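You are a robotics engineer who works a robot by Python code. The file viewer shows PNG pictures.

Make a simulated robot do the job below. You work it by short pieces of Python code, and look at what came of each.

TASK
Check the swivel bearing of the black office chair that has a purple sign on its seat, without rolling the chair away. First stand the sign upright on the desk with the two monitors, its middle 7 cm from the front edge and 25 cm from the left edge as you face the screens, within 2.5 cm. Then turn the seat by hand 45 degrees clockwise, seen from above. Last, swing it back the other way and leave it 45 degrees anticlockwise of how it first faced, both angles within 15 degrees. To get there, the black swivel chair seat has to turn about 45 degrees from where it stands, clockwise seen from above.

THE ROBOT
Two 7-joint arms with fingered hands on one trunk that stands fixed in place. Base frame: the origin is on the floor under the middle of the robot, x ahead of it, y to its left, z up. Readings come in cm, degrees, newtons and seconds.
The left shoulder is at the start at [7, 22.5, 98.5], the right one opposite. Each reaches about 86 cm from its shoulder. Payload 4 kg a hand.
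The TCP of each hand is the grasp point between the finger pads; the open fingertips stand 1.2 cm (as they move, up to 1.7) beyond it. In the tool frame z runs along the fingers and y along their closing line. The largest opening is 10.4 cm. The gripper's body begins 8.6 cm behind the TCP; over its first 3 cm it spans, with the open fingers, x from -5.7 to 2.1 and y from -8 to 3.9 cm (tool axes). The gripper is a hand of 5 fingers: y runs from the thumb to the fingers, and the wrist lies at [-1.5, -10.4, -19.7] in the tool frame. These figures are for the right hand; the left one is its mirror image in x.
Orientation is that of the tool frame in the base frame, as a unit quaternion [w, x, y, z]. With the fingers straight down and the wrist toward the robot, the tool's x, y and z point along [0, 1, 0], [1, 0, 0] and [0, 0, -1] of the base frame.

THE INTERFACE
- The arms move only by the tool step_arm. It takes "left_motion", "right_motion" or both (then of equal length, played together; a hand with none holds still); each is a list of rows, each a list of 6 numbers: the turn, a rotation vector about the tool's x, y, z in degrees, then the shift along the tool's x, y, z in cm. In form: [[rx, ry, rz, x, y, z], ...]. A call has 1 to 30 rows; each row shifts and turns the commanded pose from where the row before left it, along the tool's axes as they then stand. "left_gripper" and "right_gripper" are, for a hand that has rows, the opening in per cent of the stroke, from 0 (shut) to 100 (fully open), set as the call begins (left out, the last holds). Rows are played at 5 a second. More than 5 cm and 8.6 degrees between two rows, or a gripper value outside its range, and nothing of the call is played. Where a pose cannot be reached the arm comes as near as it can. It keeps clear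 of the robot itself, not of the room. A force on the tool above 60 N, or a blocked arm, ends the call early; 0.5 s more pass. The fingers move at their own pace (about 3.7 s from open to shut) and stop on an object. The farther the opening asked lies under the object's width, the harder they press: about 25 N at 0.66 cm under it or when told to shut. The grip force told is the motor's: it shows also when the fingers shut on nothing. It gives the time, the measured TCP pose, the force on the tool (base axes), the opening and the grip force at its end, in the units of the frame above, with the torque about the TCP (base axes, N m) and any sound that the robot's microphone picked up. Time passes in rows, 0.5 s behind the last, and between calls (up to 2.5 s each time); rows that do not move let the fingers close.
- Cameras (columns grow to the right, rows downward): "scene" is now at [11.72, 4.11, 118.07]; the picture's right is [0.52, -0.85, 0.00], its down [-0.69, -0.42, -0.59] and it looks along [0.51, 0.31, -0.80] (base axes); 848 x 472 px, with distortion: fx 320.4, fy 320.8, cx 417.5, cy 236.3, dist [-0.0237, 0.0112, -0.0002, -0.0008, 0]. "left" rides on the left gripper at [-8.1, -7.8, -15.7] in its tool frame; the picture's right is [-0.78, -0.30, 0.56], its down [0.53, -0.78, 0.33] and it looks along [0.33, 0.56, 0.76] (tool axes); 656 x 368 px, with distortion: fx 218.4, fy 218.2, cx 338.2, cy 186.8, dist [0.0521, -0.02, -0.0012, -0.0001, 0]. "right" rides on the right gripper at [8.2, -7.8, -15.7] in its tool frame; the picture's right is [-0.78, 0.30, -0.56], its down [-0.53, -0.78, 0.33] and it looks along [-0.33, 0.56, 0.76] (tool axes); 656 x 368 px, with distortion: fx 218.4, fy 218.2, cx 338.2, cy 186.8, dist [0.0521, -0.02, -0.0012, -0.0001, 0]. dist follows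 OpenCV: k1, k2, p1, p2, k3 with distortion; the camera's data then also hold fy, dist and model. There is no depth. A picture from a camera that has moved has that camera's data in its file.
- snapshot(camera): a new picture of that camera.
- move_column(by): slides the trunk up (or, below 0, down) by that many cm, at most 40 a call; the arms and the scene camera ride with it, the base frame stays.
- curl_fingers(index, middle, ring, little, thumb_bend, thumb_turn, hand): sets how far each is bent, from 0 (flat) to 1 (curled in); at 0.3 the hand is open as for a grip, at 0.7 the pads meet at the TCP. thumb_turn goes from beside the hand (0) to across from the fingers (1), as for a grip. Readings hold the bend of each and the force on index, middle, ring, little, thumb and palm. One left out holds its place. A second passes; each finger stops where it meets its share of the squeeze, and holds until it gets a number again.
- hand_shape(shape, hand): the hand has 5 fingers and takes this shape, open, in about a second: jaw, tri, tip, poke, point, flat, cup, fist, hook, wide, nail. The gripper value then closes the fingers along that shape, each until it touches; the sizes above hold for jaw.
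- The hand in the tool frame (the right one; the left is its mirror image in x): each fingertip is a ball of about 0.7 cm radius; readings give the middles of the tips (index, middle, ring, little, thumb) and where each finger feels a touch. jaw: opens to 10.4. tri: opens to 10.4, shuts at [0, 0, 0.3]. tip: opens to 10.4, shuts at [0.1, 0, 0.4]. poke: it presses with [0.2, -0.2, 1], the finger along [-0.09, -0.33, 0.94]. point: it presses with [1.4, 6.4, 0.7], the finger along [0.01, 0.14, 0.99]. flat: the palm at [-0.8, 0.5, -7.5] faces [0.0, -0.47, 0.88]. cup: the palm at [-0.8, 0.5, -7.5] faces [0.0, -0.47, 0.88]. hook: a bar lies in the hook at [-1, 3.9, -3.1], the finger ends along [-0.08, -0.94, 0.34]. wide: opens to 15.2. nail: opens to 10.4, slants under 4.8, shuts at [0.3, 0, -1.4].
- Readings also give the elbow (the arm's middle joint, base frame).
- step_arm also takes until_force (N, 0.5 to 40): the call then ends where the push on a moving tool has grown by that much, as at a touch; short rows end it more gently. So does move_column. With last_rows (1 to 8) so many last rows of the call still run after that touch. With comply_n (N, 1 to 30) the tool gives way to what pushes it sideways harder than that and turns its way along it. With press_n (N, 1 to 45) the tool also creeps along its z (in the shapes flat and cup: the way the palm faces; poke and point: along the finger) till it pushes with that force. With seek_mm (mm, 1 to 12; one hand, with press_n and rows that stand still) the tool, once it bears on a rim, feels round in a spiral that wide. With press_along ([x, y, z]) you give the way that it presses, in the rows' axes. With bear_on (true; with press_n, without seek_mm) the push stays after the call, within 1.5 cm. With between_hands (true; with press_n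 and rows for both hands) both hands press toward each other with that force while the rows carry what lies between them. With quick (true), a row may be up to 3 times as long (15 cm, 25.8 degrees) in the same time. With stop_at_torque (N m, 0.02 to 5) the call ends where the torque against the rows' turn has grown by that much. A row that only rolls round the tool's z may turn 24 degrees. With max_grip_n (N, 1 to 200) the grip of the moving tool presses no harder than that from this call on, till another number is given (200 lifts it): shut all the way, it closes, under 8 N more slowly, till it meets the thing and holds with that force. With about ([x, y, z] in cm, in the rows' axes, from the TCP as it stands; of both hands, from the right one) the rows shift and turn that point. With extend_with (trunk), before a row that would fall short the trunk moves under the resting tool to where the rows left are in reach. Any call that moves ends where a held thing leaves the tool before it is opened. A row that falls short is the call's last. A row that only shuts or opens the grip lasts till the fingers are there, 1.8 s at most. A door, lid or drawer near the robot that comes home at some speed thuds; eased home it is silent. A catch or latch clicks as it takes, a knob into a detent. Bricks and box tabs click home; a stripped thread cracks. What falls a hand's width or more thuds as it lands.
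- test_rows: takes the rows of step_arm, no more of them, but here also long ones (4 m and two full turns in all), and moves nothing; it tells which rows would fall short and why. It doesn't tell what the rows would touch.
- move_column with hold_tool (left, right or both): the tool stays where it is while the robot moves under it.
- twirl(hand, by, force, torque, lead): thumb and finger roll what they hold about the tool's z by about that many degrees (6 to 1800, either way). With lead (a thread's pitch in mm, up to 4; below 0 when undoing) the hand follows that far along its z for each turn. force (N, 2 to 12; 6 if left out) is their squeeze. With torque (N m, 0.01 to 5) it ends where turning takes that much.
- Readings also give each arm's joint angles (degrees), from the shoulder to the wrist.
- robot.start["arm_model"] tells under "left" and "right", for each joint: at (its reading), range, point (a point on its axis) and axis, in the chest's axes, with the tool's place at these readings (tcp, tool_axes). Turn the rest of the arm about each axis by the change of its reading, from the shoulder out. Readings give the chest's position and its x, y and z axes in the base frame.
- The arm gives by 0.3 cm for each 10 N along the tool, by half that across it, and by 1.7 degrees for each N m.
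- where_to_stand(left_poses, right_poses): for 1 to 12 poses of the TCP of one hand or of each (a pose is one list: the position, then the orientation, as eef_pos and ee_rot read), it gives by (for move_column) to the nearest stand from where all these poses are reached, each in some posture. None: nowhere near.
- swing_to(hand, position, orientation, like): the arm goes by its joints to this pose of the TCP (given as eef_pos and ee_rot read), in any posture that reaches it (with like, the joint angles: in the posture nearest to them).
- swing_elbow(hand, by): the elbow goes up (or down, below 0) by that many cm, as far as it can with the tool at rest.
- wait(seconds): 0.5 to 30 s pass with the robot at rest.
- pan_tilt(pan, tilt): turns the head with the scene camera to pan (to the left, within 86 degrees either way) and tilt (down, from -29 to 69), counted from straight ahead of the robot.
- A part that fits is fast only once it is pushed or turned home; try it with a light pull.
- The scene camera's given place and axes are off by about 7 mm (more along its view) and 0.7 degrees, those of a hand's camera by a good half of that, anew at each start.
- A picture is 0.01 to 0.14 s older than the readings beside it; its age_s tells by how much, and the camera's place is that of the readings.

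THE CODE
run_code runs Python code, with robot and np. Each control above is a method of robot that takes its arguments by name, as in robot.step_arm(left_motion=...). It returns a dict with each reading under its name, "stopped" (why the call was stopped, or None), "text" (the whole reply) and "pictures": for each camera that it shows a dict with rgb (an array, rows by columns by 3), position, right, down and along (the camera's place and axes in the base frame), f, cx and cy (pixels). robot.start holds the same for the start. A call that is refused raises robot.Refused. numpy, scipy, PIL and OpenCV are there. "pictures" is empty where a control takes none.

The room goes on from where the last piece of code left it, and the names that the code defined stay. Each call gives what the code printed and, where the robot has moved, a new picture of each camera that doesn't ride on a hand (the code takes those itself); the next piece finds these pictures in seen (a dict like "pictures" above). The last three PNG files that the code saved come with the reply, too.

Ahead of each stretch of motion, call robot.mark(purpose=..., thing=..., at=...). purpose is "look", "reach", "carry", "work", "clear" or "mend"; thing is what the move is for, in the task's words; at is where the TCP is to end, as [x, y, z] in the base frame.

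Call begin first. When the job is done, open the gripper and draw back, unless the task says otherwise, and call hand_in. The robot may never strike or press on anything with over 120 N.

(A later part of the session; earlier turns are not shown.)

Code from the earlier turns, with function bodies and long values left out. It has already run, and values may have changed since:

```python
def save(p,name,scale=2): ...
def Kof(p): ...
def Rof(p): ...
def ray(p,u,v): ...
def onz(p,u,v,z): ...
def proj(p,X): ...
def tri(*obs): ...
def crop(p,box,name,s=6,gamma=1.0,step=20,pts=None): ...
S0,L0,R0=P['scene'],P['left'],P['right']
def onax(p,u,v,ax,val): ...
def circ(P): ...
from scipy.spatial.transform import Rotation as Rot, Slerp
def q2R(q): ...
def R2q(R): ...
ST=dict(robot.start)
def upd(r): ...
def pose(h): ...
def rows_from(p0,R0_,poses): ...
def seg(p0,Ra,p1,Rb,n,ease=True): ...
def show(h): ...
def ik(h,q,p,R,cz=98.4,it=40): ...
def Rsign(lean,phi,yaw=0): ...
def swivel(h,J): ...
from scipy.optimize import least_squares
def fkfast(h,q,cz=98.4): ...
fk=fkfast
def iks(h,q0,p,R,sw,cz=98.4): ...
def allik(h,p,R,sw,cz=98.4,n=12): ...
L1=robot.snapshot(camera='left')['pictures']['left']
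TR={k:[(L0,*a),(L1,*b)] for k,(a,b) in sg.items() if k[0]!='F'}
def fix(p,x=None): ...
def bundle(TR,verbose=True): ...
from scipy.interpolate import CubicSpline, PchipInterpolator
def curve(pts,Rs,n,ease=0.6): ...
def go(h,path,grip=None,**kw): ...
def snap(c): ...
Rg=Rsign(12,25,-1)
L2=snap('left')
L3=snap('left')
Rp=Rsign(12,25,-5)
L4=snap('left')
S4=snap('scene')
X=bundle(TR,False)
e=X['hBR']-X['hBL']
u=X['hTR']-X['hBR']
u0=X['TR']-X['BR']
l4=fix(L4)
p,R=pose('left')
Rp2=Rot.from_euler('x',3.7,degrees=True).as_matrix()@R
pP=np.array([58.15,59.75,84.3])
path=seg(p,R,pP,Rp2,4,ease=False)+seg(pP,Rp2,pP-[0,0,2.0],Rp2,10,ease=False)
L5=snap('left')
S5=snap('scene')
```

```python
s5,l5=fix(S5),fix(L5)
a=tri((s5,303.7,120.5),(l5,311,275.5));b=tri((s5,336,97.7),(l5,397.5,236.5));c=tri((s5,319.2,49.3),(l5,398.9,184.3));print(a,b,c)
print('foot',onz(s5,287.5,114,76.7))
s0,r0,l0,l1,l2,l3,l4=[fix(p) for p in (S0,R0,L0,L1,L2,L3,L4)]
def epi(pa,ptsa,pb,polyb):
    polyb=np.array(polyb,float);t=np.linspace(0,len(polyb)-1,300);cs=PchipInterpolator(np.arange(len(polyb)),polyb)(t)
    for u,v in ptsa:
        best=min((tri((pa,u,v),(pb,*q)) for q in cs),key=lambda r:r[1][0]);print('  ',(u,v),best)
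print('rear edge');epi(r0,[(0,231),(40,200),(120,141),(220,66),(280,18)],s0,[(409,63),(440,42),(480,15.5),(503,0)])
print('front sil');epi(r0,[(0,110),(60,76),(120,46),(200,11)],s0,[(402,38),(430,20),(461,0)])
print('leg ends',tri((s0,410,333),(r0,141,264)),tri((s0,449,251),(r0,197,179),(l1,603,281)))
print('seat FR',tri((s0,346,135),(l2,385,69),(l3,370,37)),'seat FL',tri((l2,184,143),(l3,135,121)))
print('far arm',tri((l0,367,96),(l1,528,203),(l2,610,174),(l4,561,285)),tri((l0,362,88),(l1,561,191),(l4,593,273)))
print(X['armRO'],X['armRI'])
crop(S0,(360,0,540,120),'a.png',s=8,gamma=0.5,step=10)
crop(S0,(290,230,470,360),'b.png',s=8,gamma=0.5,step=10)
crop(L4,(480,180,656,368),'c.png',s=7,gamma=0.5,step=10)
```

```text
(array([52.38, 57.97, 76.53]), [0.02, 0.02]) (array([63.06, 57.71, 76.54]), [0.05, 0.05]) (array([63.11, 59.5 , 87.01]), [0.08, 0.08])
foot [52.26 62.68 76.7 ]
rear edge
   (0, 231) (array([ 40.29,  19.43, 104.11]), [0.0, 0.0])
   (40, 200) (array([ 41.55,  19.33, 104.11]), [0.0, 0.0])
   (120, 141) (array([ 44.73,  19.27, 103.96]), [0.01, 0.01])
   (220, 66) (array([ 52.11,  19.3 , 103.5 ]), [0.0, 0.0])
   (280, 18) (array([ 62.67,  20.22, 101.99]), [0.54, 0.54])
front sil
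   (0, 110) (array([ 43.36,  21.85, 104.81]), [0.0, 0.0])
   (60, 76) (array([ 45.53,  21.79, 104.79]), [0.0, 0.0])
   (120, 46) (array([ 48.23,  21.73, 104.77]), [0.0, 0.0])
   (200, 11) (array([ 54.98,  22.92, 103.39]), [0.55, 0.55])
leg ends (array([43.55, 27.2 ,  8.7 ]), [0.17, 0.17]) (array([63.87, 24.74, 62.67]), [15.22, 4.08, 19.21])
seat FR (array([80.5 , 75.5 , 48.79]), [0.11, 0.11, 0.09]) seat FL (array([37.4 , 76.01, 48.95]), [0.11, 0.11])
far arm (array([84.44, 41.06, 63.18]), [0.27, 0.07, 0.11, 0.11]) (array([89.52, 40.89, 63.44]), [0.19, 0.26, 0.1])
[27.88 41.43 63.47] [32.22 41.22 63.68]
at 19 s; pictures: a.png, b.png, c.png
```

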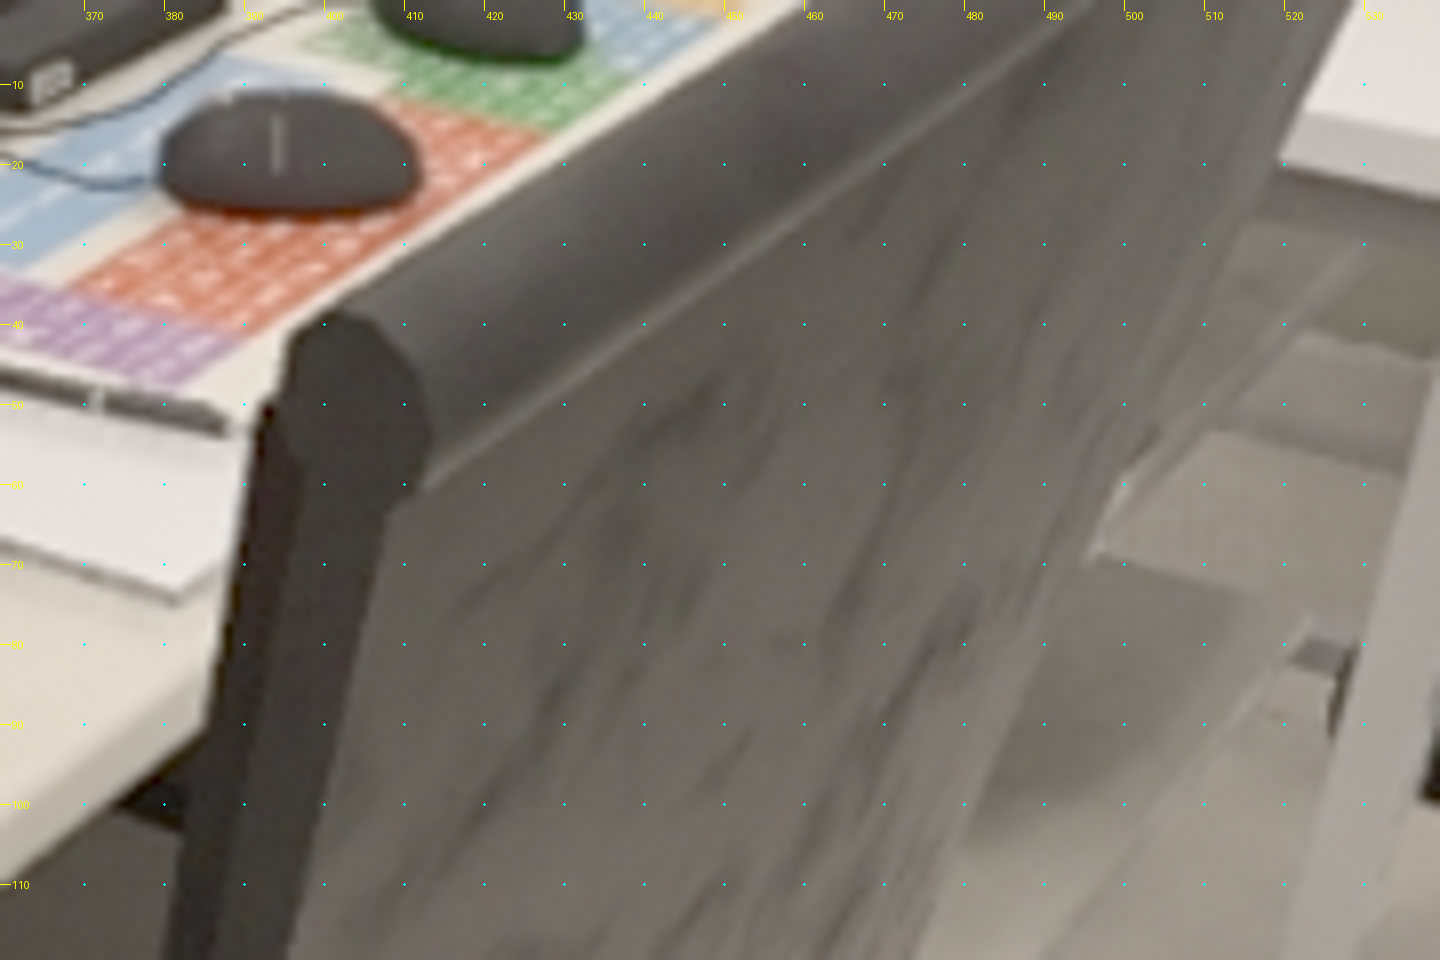

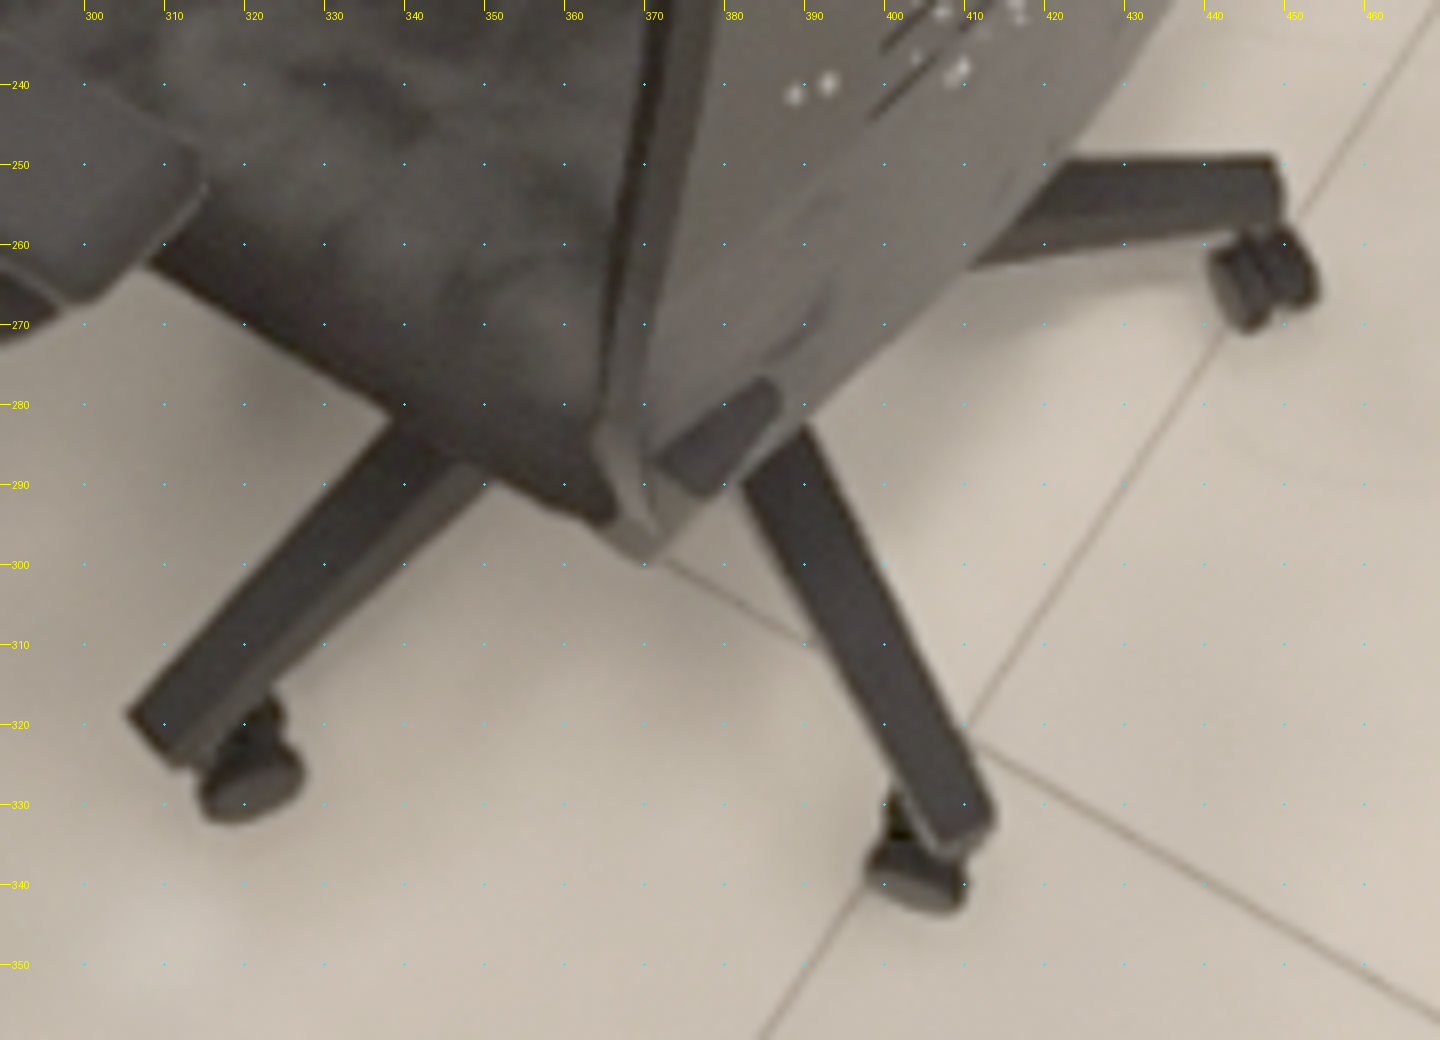

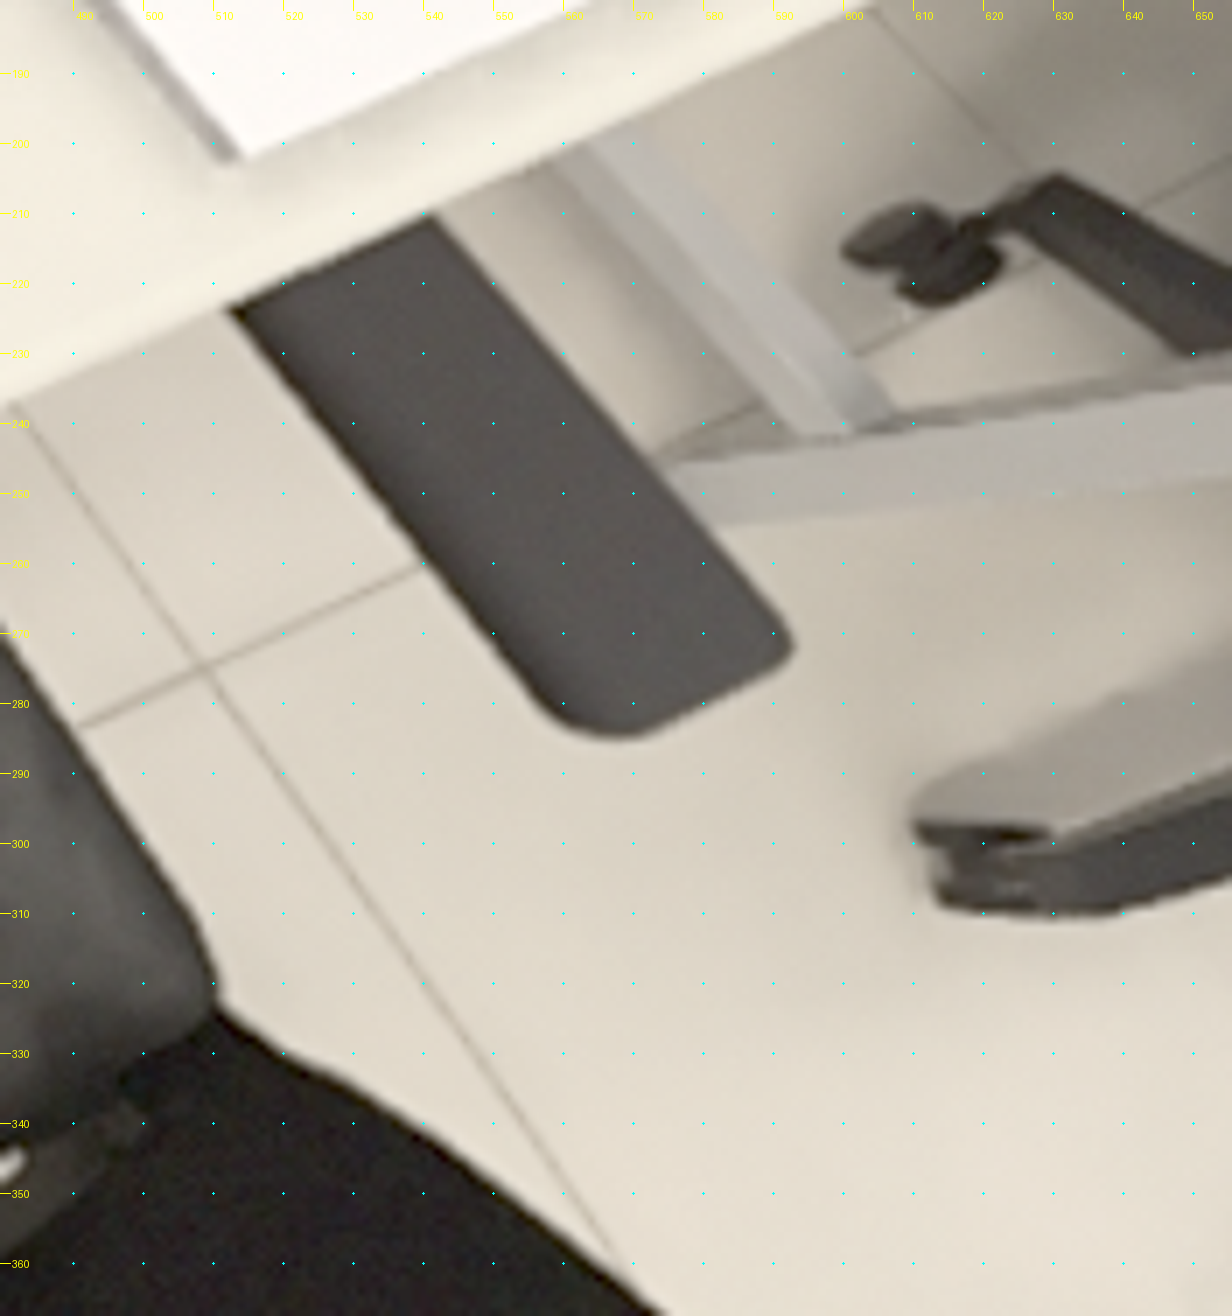

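```python
ends=[(307.5,321.5),(410.3,332.7),(449.3,251.5)]
def f(v):
    cx,cy,r,a,z=v;P3=np.array([[cx+r*np.cos(np.radians(a+72*i)),cy+r*np.sin(np.radians(a+72*i)),z] for i in range(3)])
    return np.r_[(proj(s0,P3)-ends).ravel(),(proj(r0,P3[1:])-[(141,263.5),(197.5,179.5)]).ravel()*.5,(cx-58.8)/0.5]
s=least_squares(f,[59,54,31,170,8.5]);print(s.x,s.fun)
print('pedestal',onz(l1,454,197,0),onz(l1,497,165,0),onz(l3,470,177,0),tri((l1,454,197),(l3,470,177)), onz(l3,385,50,0))
# top bar as a cylinder along x
def line_yz(p,u,v):
    o,d=ray(p,u,v);n=np.array([-d[2],d[1]]);n/=np.linalg.norm(n);return n,n@o[1:]
Ls=[line_yz(s0,430,19),line_yz(s0,452,32),line_yz(r0,120,46),line_yz(r0,120,139)]
print(Ls)
for x in (37,38,39): print(x,[onax(s0,u,v,0,x)[1:].round(1).tolist() for u,v in [(402,38.5),(395.5,43),(413.5,52),(411,61),(403.5,51),(391.5,51),(408,64),(380,119),(395,119)]])
print('L0 edge',[[onax(l0,u,v,0,x)[1:].round(1).tolist() for u,v in [(577,0),(609,0),(505,135),(494,170)]] for x in (37,38,39)])
print('far edge',[[onax(pp_,u,v,0,x)[1:].round(1).tolist() for pp_,u,v in [(l0,383,0),(l0,394,60),(l0,406,116),(l1,484,259),(l1,654,308),(l2,654,326),(l4,573,366)]] for x in (79,80,81)])
```

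```text
[ 58.81  54.32  31.25 168.55   9.36] [ 0.15 -0.09  0.21  0.1  -0.01  0.12 -0.39  0.36 -0.1  -0.71  0.02]
pedestal [105.42  56.03  -0.  ] [130.26  63.02   0.  ] [110.65  56.51   0.  ] (array([87.65, 49.24, 37.51]), [0.97, 0.97]) [110.79 127.24   0.  ]
[(array([0.58, 0.81]), np.float64(98.0886522994619)), (array([0.66, 0.75]), np.float64(91.05771836602037)), (array([0.83, 0.56]), np.float64(77.00374053887481)), (array([0.92, 0.39]), np.float64(58.77058065963068))]
37 [[20.4, 105.9], [21.1, 105.4], [19.3, 105.0], [19.6, 104.2], [20.3, 104.9], [21.6, 104.6], [19.9, 103.9], [23.9, 97.0], [21.8, 97.7]]
38 [[21.1, 105.4], [21.8, 104.9], [19.9, 104.5], [20.2, 103.7], [21.0, 104.4], [22.4, 104.1], [20.6, 103.3], [24.7, 96.1], [22.6, 96.8]]
39 [[21.8, 104.9], [22.5, 104.4], [20.6, 104.0], [20.9, 103.1], [21.7, 103.9], [23.1, 103.6], [21.2, 102.8], [25.5, 95.3], [23.3, 96.0]]
L0 edge [[[25.6, 97.2], [23.0, 95.1], [30.3, 84.9], [31.8, 76.6]], [[24.6, 96.0], [21.7, 93.7], [29.6, 82.8], [31.3, 73.9]], [[23.5, 94.8], [20.5, 92.4], [28.9, 80.7], [30.7, 71.1]]]
far edge [[[27.0, 85.0], [30.0, 71.3], [34.2, 50.0], [34.5, 51.6], [28.8, 75.8], [30.8, 63.3], [31.8, 62.2]], [[26.7, 84.4], [29.8, 70.5], [34.1, 48.9], [34.3, 49.4], [28.3, 74.7], [30.2, 62.1], [30.8, 60.2]], [[26.5, 83.9], [29.7, 69.8], [34.0, 47.7], [34.0, 47.3], [27.8, 73.6], [29.7, 61.0], [29.7, 58.2]]]
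at 19 s; pictures: none, as the robot has not moved
```

```python
AX=np.array([58.8,54.6,0])
def Rz(a): return Rot.from_euler('z',a,degrees=True).as_matrix()
def Rback(lean,phi):
    a,f=np.radians([lean,phi]);ty=np.array([0,-np.cos(a),-np.sin(a)]);dn=np.array([0,np.sin(a),-np.cos(a)])
    tz=dn*np.cos(f)+np.array([1,0,0])*np.sin(f);return np.stack([np.cross(ty,tz),ty,tz],1)
def about(p,R,a): return AX+Rz(a)@(np.array(p)-AX),Rz(a)@R
p,R=pose('left')
for up in (20,30):
  for phi in (0,20):
    cz=98.4+up;Rb=Rback(15,phi);pB=np.array([46,21.3,101.5]);pre=pB-Rb[:,2]*9
    p1=p+[0,0,up];Rm=Rz(-90)@Rsign(0,5)
    path=curve([p1,(p1+pre)/2+[0,0,4],pre],[R,Rm,Rb],28)+seg(pre,Rb,pB,Rb,4)+[about(pB,Rb,a) for a in np.linspace(0,-45,10)[1:]]+[about(pB,Rb,a) for a in np.linspace(-45,45,19)[1:]]
    q=ST['left_joint angles'];print('up',up,'phi',phi)
    for i,(pp_,RR) in enumerate(path):
        q,e=ik('left',q,pp_,RR,cz)
        if i in (6,13,20,27,31,40,49,58) or e>0.01: J=fk('left',q,cz)[2];print(' ',i,q.round(0),round(e,3),'elb',J[3].round(0),'wr',J[5].round(0))
```

```text
up 20 phi 0
  6 [ 62.  78. -43.  96.  59. -80.  72.] 0.0 elb [ 15.  55. 116.] wr [ 44.  49. 126.]
  13 [ 67.  75. -41. 106.  78. -82.  30.] 0.0 elb [ 16.  54. 116.] wr [ 42.  43. 130.]
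  20 [ 73.  59. -43. 106.  95. -95. -10.] 0.0 elb [ 25.  50. 115.] wr [ 45.  34. 132.]
  27 [  78.   44.  -48.  104.  101. -105.  -28.] 0.0 elb [ 32.  44. 114.] wr [ 48.  24. 132.]
  31 [ 66.  50. -50. 108.  95. -97. -36.] 0.0 elb [ 28.  47. 111.] wr [ 48.  26. 123.]
  40 [  48.  106.  -45.  129.  122.  -94. -108.] 0.0 elb [  2.  55. 125.] wr [ 31.  43. 123.]
  49 [  63.   48.  -45.  108.   93. -100.  -35.] 0.0 elb [ 28.  46. 109.] wr [ 48.  26. 123.]
  58 [ 91.   8. -54.  11.  70. -82. -44.] 0.0 elb [ 40.  26. 120.] wr [ 71.  27. 123.]
up 20 phi 20
  6 [ 61.  79. -43.  97.  60. -80.  73.] 0.0 elb [ 14.  55. 116.] wr [ 43.  49. 126.]
  13 [ 65.  79. -40. 109.  80. -81.  30.] 0.0 elb [ 15.  55. 117.] wr [ 40.  43. 130.]
  20 [ 69.  68. -40. 121.  91. -86. -10.] 0.0 elb [ 20.  53. 115.] wr [ 38.  33. 131.]
  27 [ 74.  54. -45. 125.  94. -94. -30.] 0.0 elb [ 27.  48. 114.] wr [ 38.  24. 131.]
  31 [ 62.  59. -48. 123.  86. -84. -41.] 0.0 elb [ 24.  50. 111.] wr [ 41.  26. 123.]
  40 [  53.  119.  -58.  128.  132.  -79. -137.] 0.0 elb [ -4.  52. 128.] wr [ 26.  48. 123.]
  49 [ 56.  55. -40. 123.  83. -89. -41.] 0.0 elb [ 24.  49. 109.] wr [ 41.  26. 123.]
  58 [ 79.  20. -52.  53.  53. -82. -30.] 0.0 elb [ 38.  33. 113.] wr [ 66.  22. 123.]
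up 30 phi 0
  6 [ 58.  79. -44.  98.  59. -76.  74.] 0.0 elb [ 14.  55. 126.] wr [ 44.  49. 134.]
  13 [ 60.  78. -43. 109.  77. -73.  28.] 0.0 elb [ 15.  55. 126.] wr [ 42.  43. 136.]
  20 [ 65.  63. -47. 110.  91. -85. -13.] 0.0 elb [ 22.  51. 123.] wr [ 45.  33. 135.]
  27 [ 67.  48. -54. 109.  94. -94. -33.] 0.0 elb [ 29.  46. 120.] wr [ 48.  24. 132.]
  31 [ 57.  52. -56. 108.  88. -85. -41.] 0.0 elb [ 26.  48. 118.] wr [ 48.  26. 123.]
  40 [  40.  103.  -58.  128.  109.  -78. -112.] 0.0 elb [  4.  55. 133.] wr [ 31.  43. 123.]
  49 [ 55.  51. -54. 108.  87. -87. -41.] 0.0 elb [ 26.  47. 117.] wr [ 48.  26. 123.]
  58 [ 83.   8. -56.  10.  72. -73. -47.] 0.0 elb [ 40.  25. 125.] wr [ 71.  27. 123.]
up 30 phi 20
  6 [ 57.  81. -44.  99.  60. -76.  74.] 0.0 elb [ 13.  55. 126.] wr [ 43.  49. 134.]
  13 [ 59.  82. -43. 112.  79. -71.  29.] 0.0 elb [ 13.  55. 127.] wr [ 40.  42. 135.]
  20 [ 60.  72. -46. 125.  84. -74. -12.] 0.0 elb [ 18.  54. 124.] wr [ 38.  32. 133.]
  27 [ 62.  60. -52. 130.  82. -81. -34.] 0.0 elb [ 24.  50. 121.] wr [ 38.  24. 131.]
  31 [ 52.  61. -57. 123.  75. -70. -44.] 0.0 elb [ 22.  51. 119.] wr [ 41.  26. 123.]
  40 [  42.  114.  -68.  127.  123.  -61. -144.] 0.0 elb [ -0.  53. 138.] wr [ 26.  48. 123.]
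  49 [ 48.  59. -51. 123.  73. -73. -45.] 0.0 elb [ 21.  50. 117.] wr [ 41.  26. 123.]
  58 [ 70.  21. -55.  53.  51. -72. -30.] 0.0 elb [ 37.  33. 119.] wr [ 66.  22. 123.]
at 19 s; pictures: none, as the robot has not moved
```

```python
p,R=pose('left')
robot.mark(purpose='clear',thing='purple sign',at=(p+[0,0,25]).tolist())
r=upd(robot.step_arm(left_motion=[[0]*6],left_gripper=45));show('left');print(ST['left_fingertips'])
if ST['left_grip_width']>3.5:
    r=upd(robot.move_column(by=25));show('left');show('right')
S6=snap('scene');L6=snap('left');save(S6,'a.png');save(L6,'b.png')
R6=snap('right');save(R6,'c.png')
```

```text
stopped: None t 20.4 chest [0.06, -0.08, 98.4]
  eef_pos [58.21, 59.95, 83.75]
  ee_rot [0.21, 0.025, 0.974, -0.075]
  contact_force [0.7, 0.6, -0.3]
  torque [0.01, 0.02, 0.0]
  grip_width 4.53
  grasp_force 0.0
  finger forces [0.0, 0.0, 0.0, 0.0, 0.1, 0.0]
  joint angles [61.1, 71.3, -44.1, 81.5, 48.1, -84.8, 96.9]
  elbow [18.23, 53.08, 94.11]
[[-0.61, 3.12, 0.52], [1.18, 3.04, 0.42], [2.79, 3.13, 0.04], [4.29, 3.35, -1.26], [0.05, -3.06, 0.29]]
stopped: None t 24.1 chest [0.11, -0.0, 123.49]
  eef_pos [58.32, 59.96, 108.71]
  ee_rot [0.209, 0.025, 0.975, -0.075]
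  contact_force [0.9, 0.6, -0.1]
  torque [0.0, -0.01, 0.01]
  grip_width 4.54
  grasp_force 0.0
  finger forces [0.0, 0.1, 0.0, 0.0, 0.1, 0.1]
  joint angles [60.9, 71.3, -44.0, 81.5, 48.0, -84.6, 97.0]
  elbow [18.29, 53.25, 118.96]
stopped: None t 24.1 chest [0.11, -0.0, 123.49]
  eef_pos [48.28, 6.2, 124.94]
  ee_rot [0.0, 0.708, 0.707, 0.001]
  contact_force [0.2, -0.2, 0.4]
  torque [-0.03, 0.0, -0.02]
  grip_width 10.38
  grasp_force 0.0
  finger forces [0.0, 0.0, 0.1, 0.0, 0.0, 0.0]
  joint angles [117.1, 9.0, -81.7, 94.8, -99.2, 97.5, -95.3]
  elbow [36.04, -25.75, 138.71]
at 24 s; pictures: scene, a.png, b.png, c.png
```

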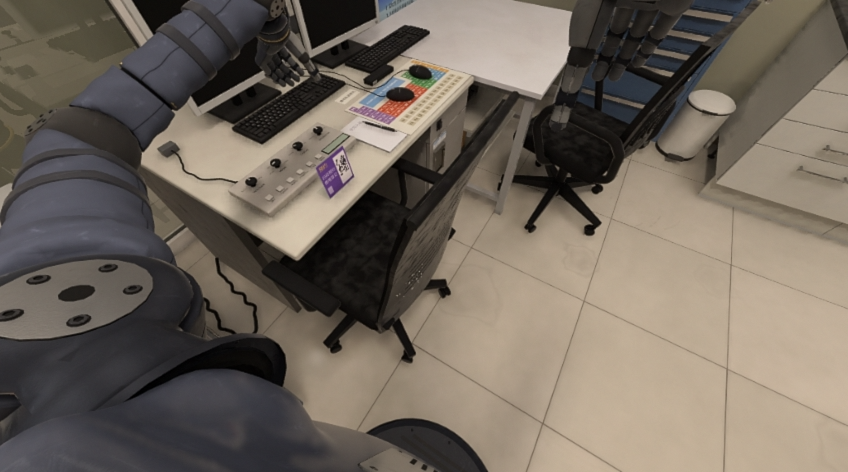

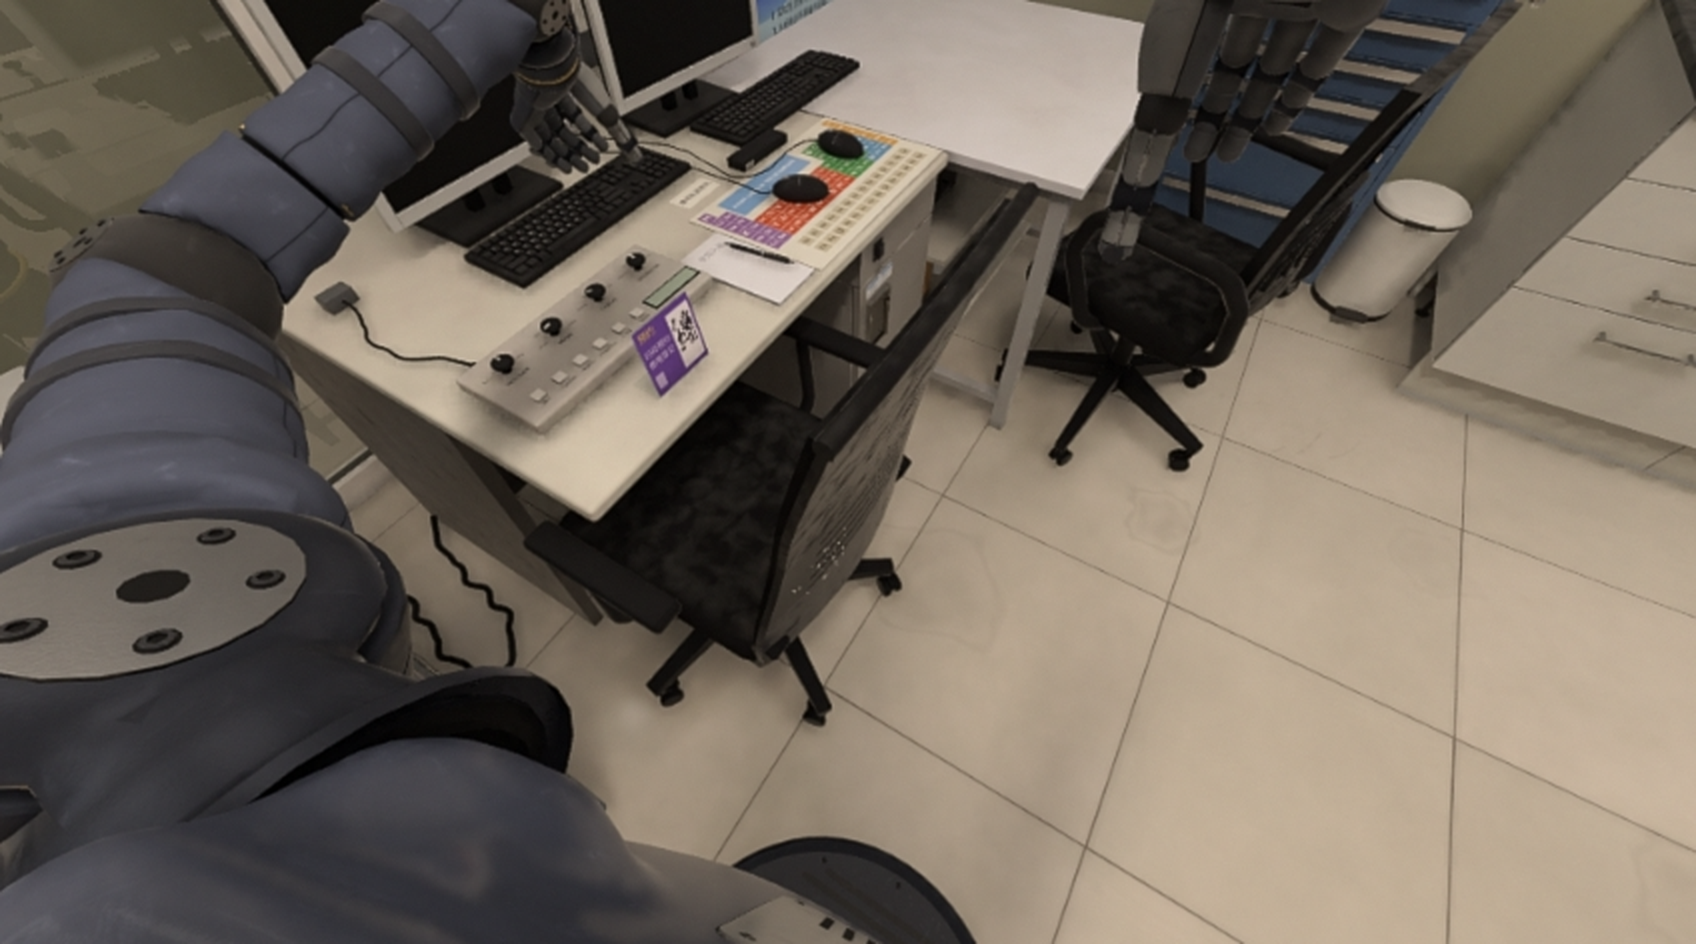

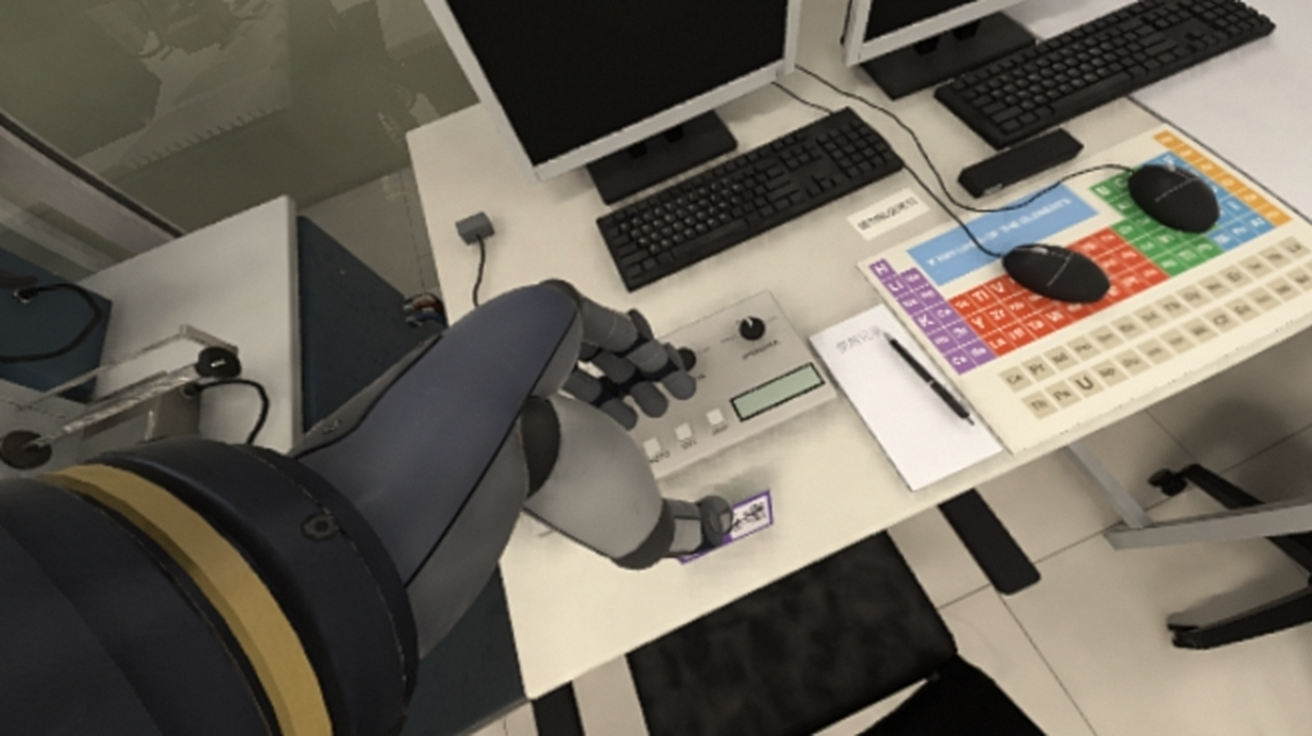

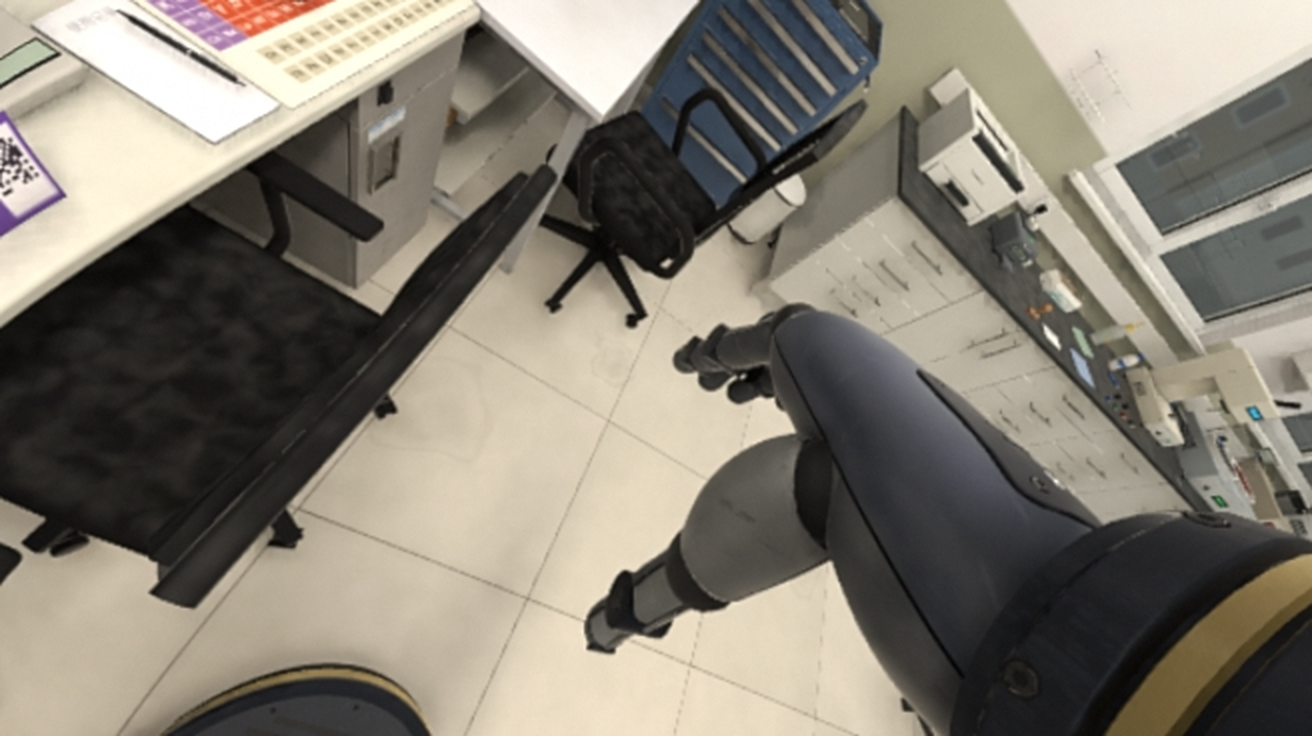

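```python
s6,r6,l6=fix(S6),fix(R6),fix(L6)
bar=[[x,21.1+1.15*np.cos(t),104.3+1.15*np.sin(t)] for x in (38,79.6) for t in np.linspace(0,2*np.pi,9)]
crop(S6,(250,70,540,370),'a.png',s=5,gamma=0.55,step=10,pts=proj(s6,bar+[a[0],b[0],c[0]]))
crop(R6,(0,40,300,320),'b.png',s=5,gamma=0.55,step=10,pts=proj(r6,bar+[b[0],c[0]]))
```

```text
at 24 s; pictures: a.png, b.png
```

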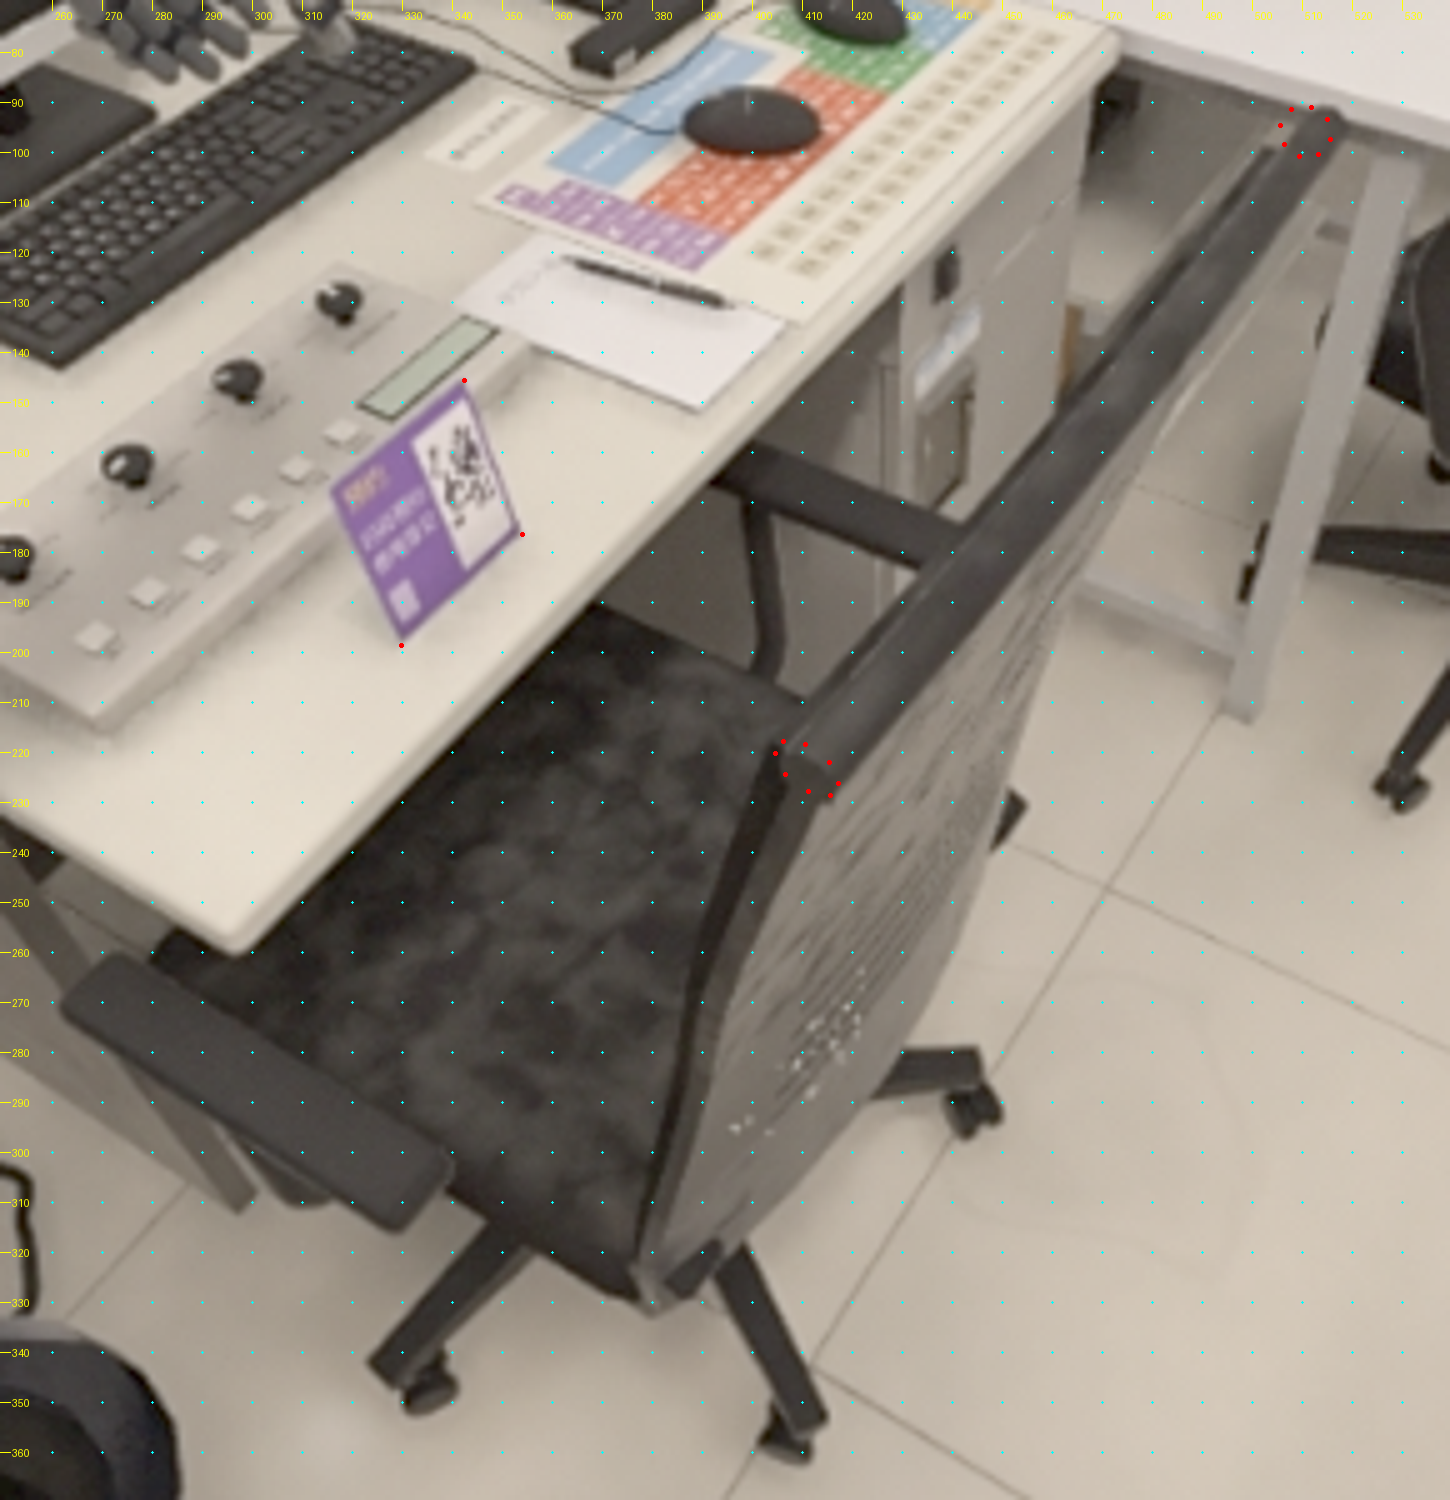

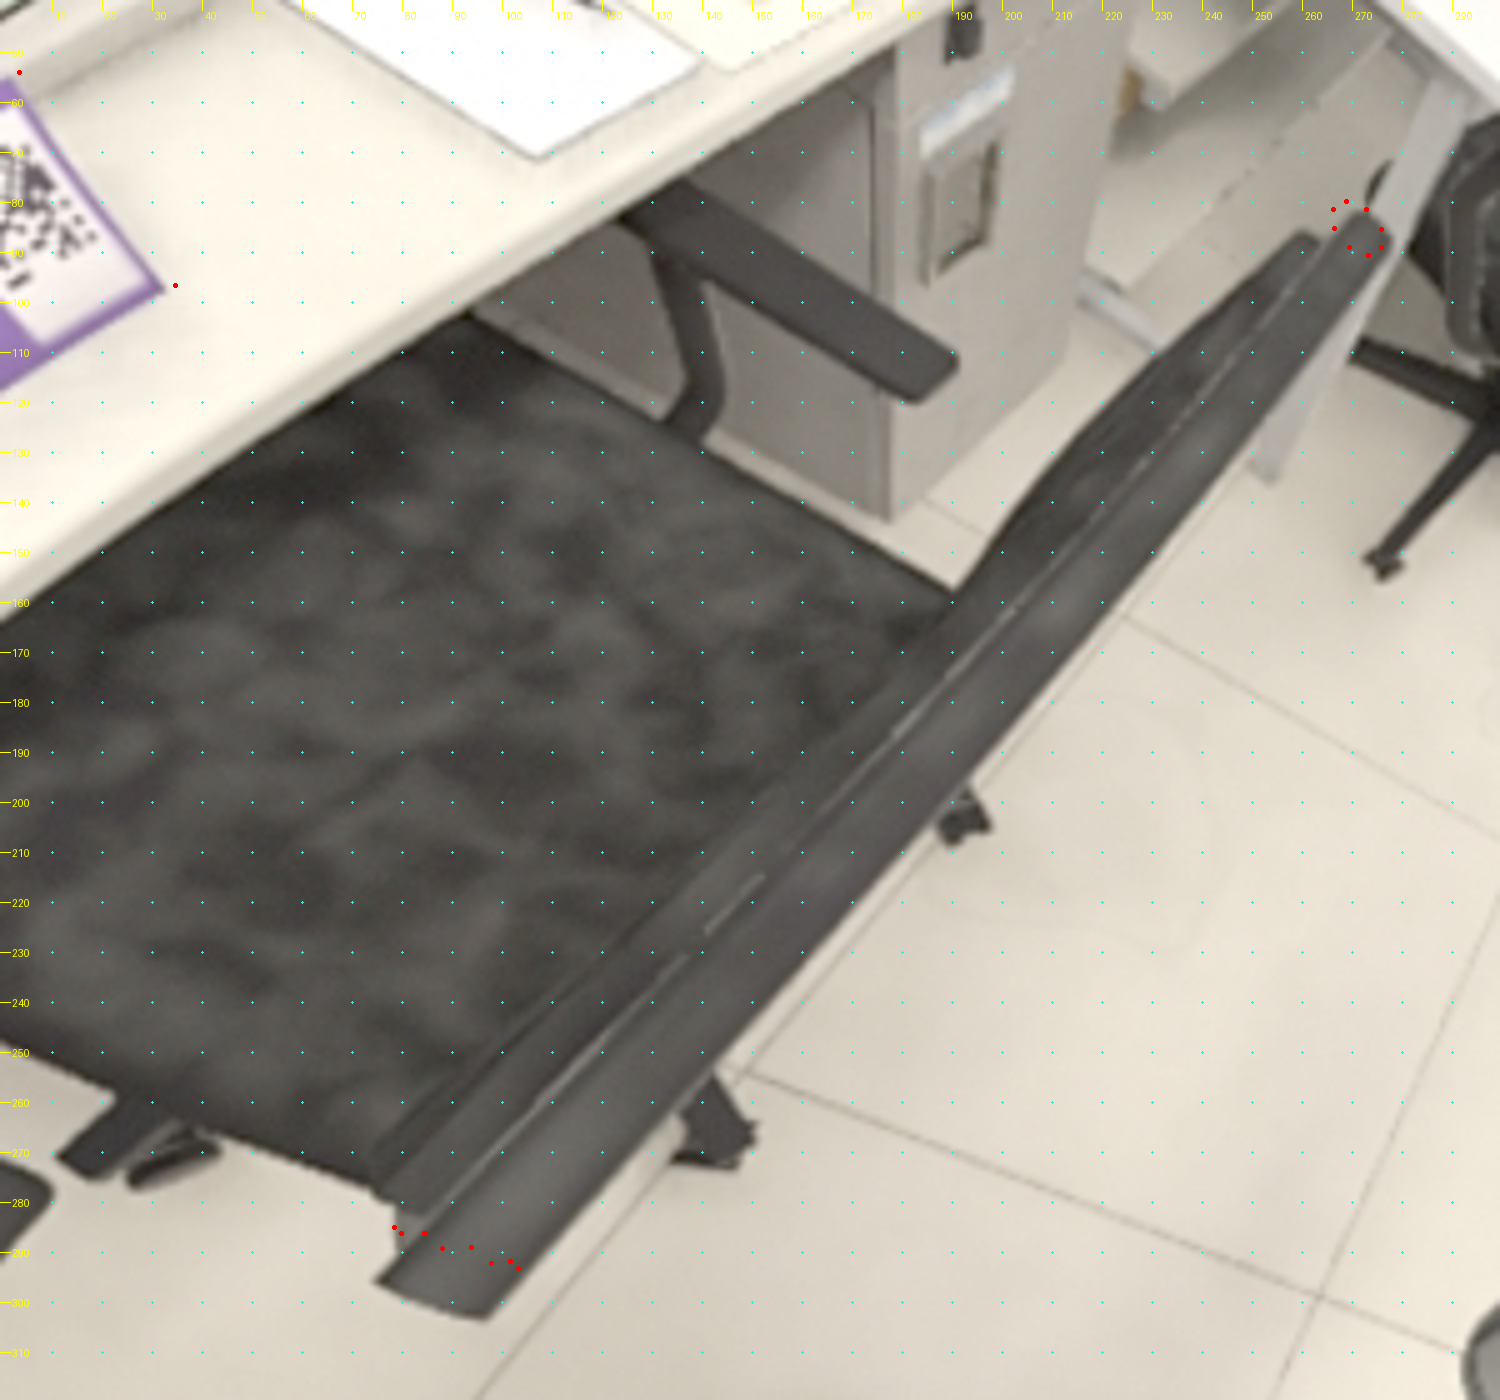

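```python
AX=np.array([58.8,54.3,0])
Rb=Rback(15,12);pB=np.array([47,21.7,101.4]);pre=pB-Rb[:,2]*8.5
p,R=pose('left');Rm=Rz(-92)@Rsign(0,3)
n=28
pos=[x[0] for x in curve([p,[53,42,113.5],[46.5,24,113.5],pre],[R]*4,n,ease=0.5)]
sl=Slerp([0,0.5,1],Rot.from_matrix([R,Rm,Rb]))
ts=np.minimum(1,np.arange(1,n+1)/26);ts=np.minimum(1,0.7*ts+0.3*(3*ts**2-2*ts**3))
path=[(pos[i],sl(ts[i]).as_matrix()) for i in range(n)]
rows=rows_from(p,R,path);print(np.linalg.norm(np.array(rows)[:,:3],axis=1).max(),pre)
t=robot.test_rows(left_motion=rows);print(t['text'])
if 'every row' in t['text']:
    robot.mark(purpose='reach',thing='black office chair (top of the backrest)',at=pB.tolist())
    r=go('left',path,grip=70)
    L7=snap('left');R7=snap('right');S7=snap('scene')
    crop(L7,(0,0,656,368),'a.png',s=2,gamma=0.55,step=50,pts=proj(fix(L7),[pB]+bar));save(R7,'b.png');save(S7,'c.png')
```

```text
8.123854704194914 [ 45.23  19.55 109.43]
every row is in reach
left fingertips at the last pose, as now bent (base frame): [[44.6, 16.6, 108.3], [46.3, 16.5, 108.7], [47.9, 16.3, 109.4], [49.0, 15.7, 110.9], [45.2, 22.5, 110.2]]
stopped: None t 30.0 chest [0.06, 0.02, 123.32]
  eef_pos [45.14, 19.49, 109.45]
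  ee_rot [-0.126, 0.986, -0.012, 0.106]
  contact_force [-0.4, 0.1, -1.0]
  torque [0.0, -0.03, 0.03]
  grip_width 7.28
  grasp_force 0.0
  finger forces [0.0, 0.0, 0.0, 0.1, 0.0, 0.1]
  joint angles [68.7, 52.3, -48.3, 118.2, 91.8, -92.7, -33.6]
  elbow [27.36, 47.68, 116.81]
at 30 s; pictures: scene, a.png, b.png, c.png
```

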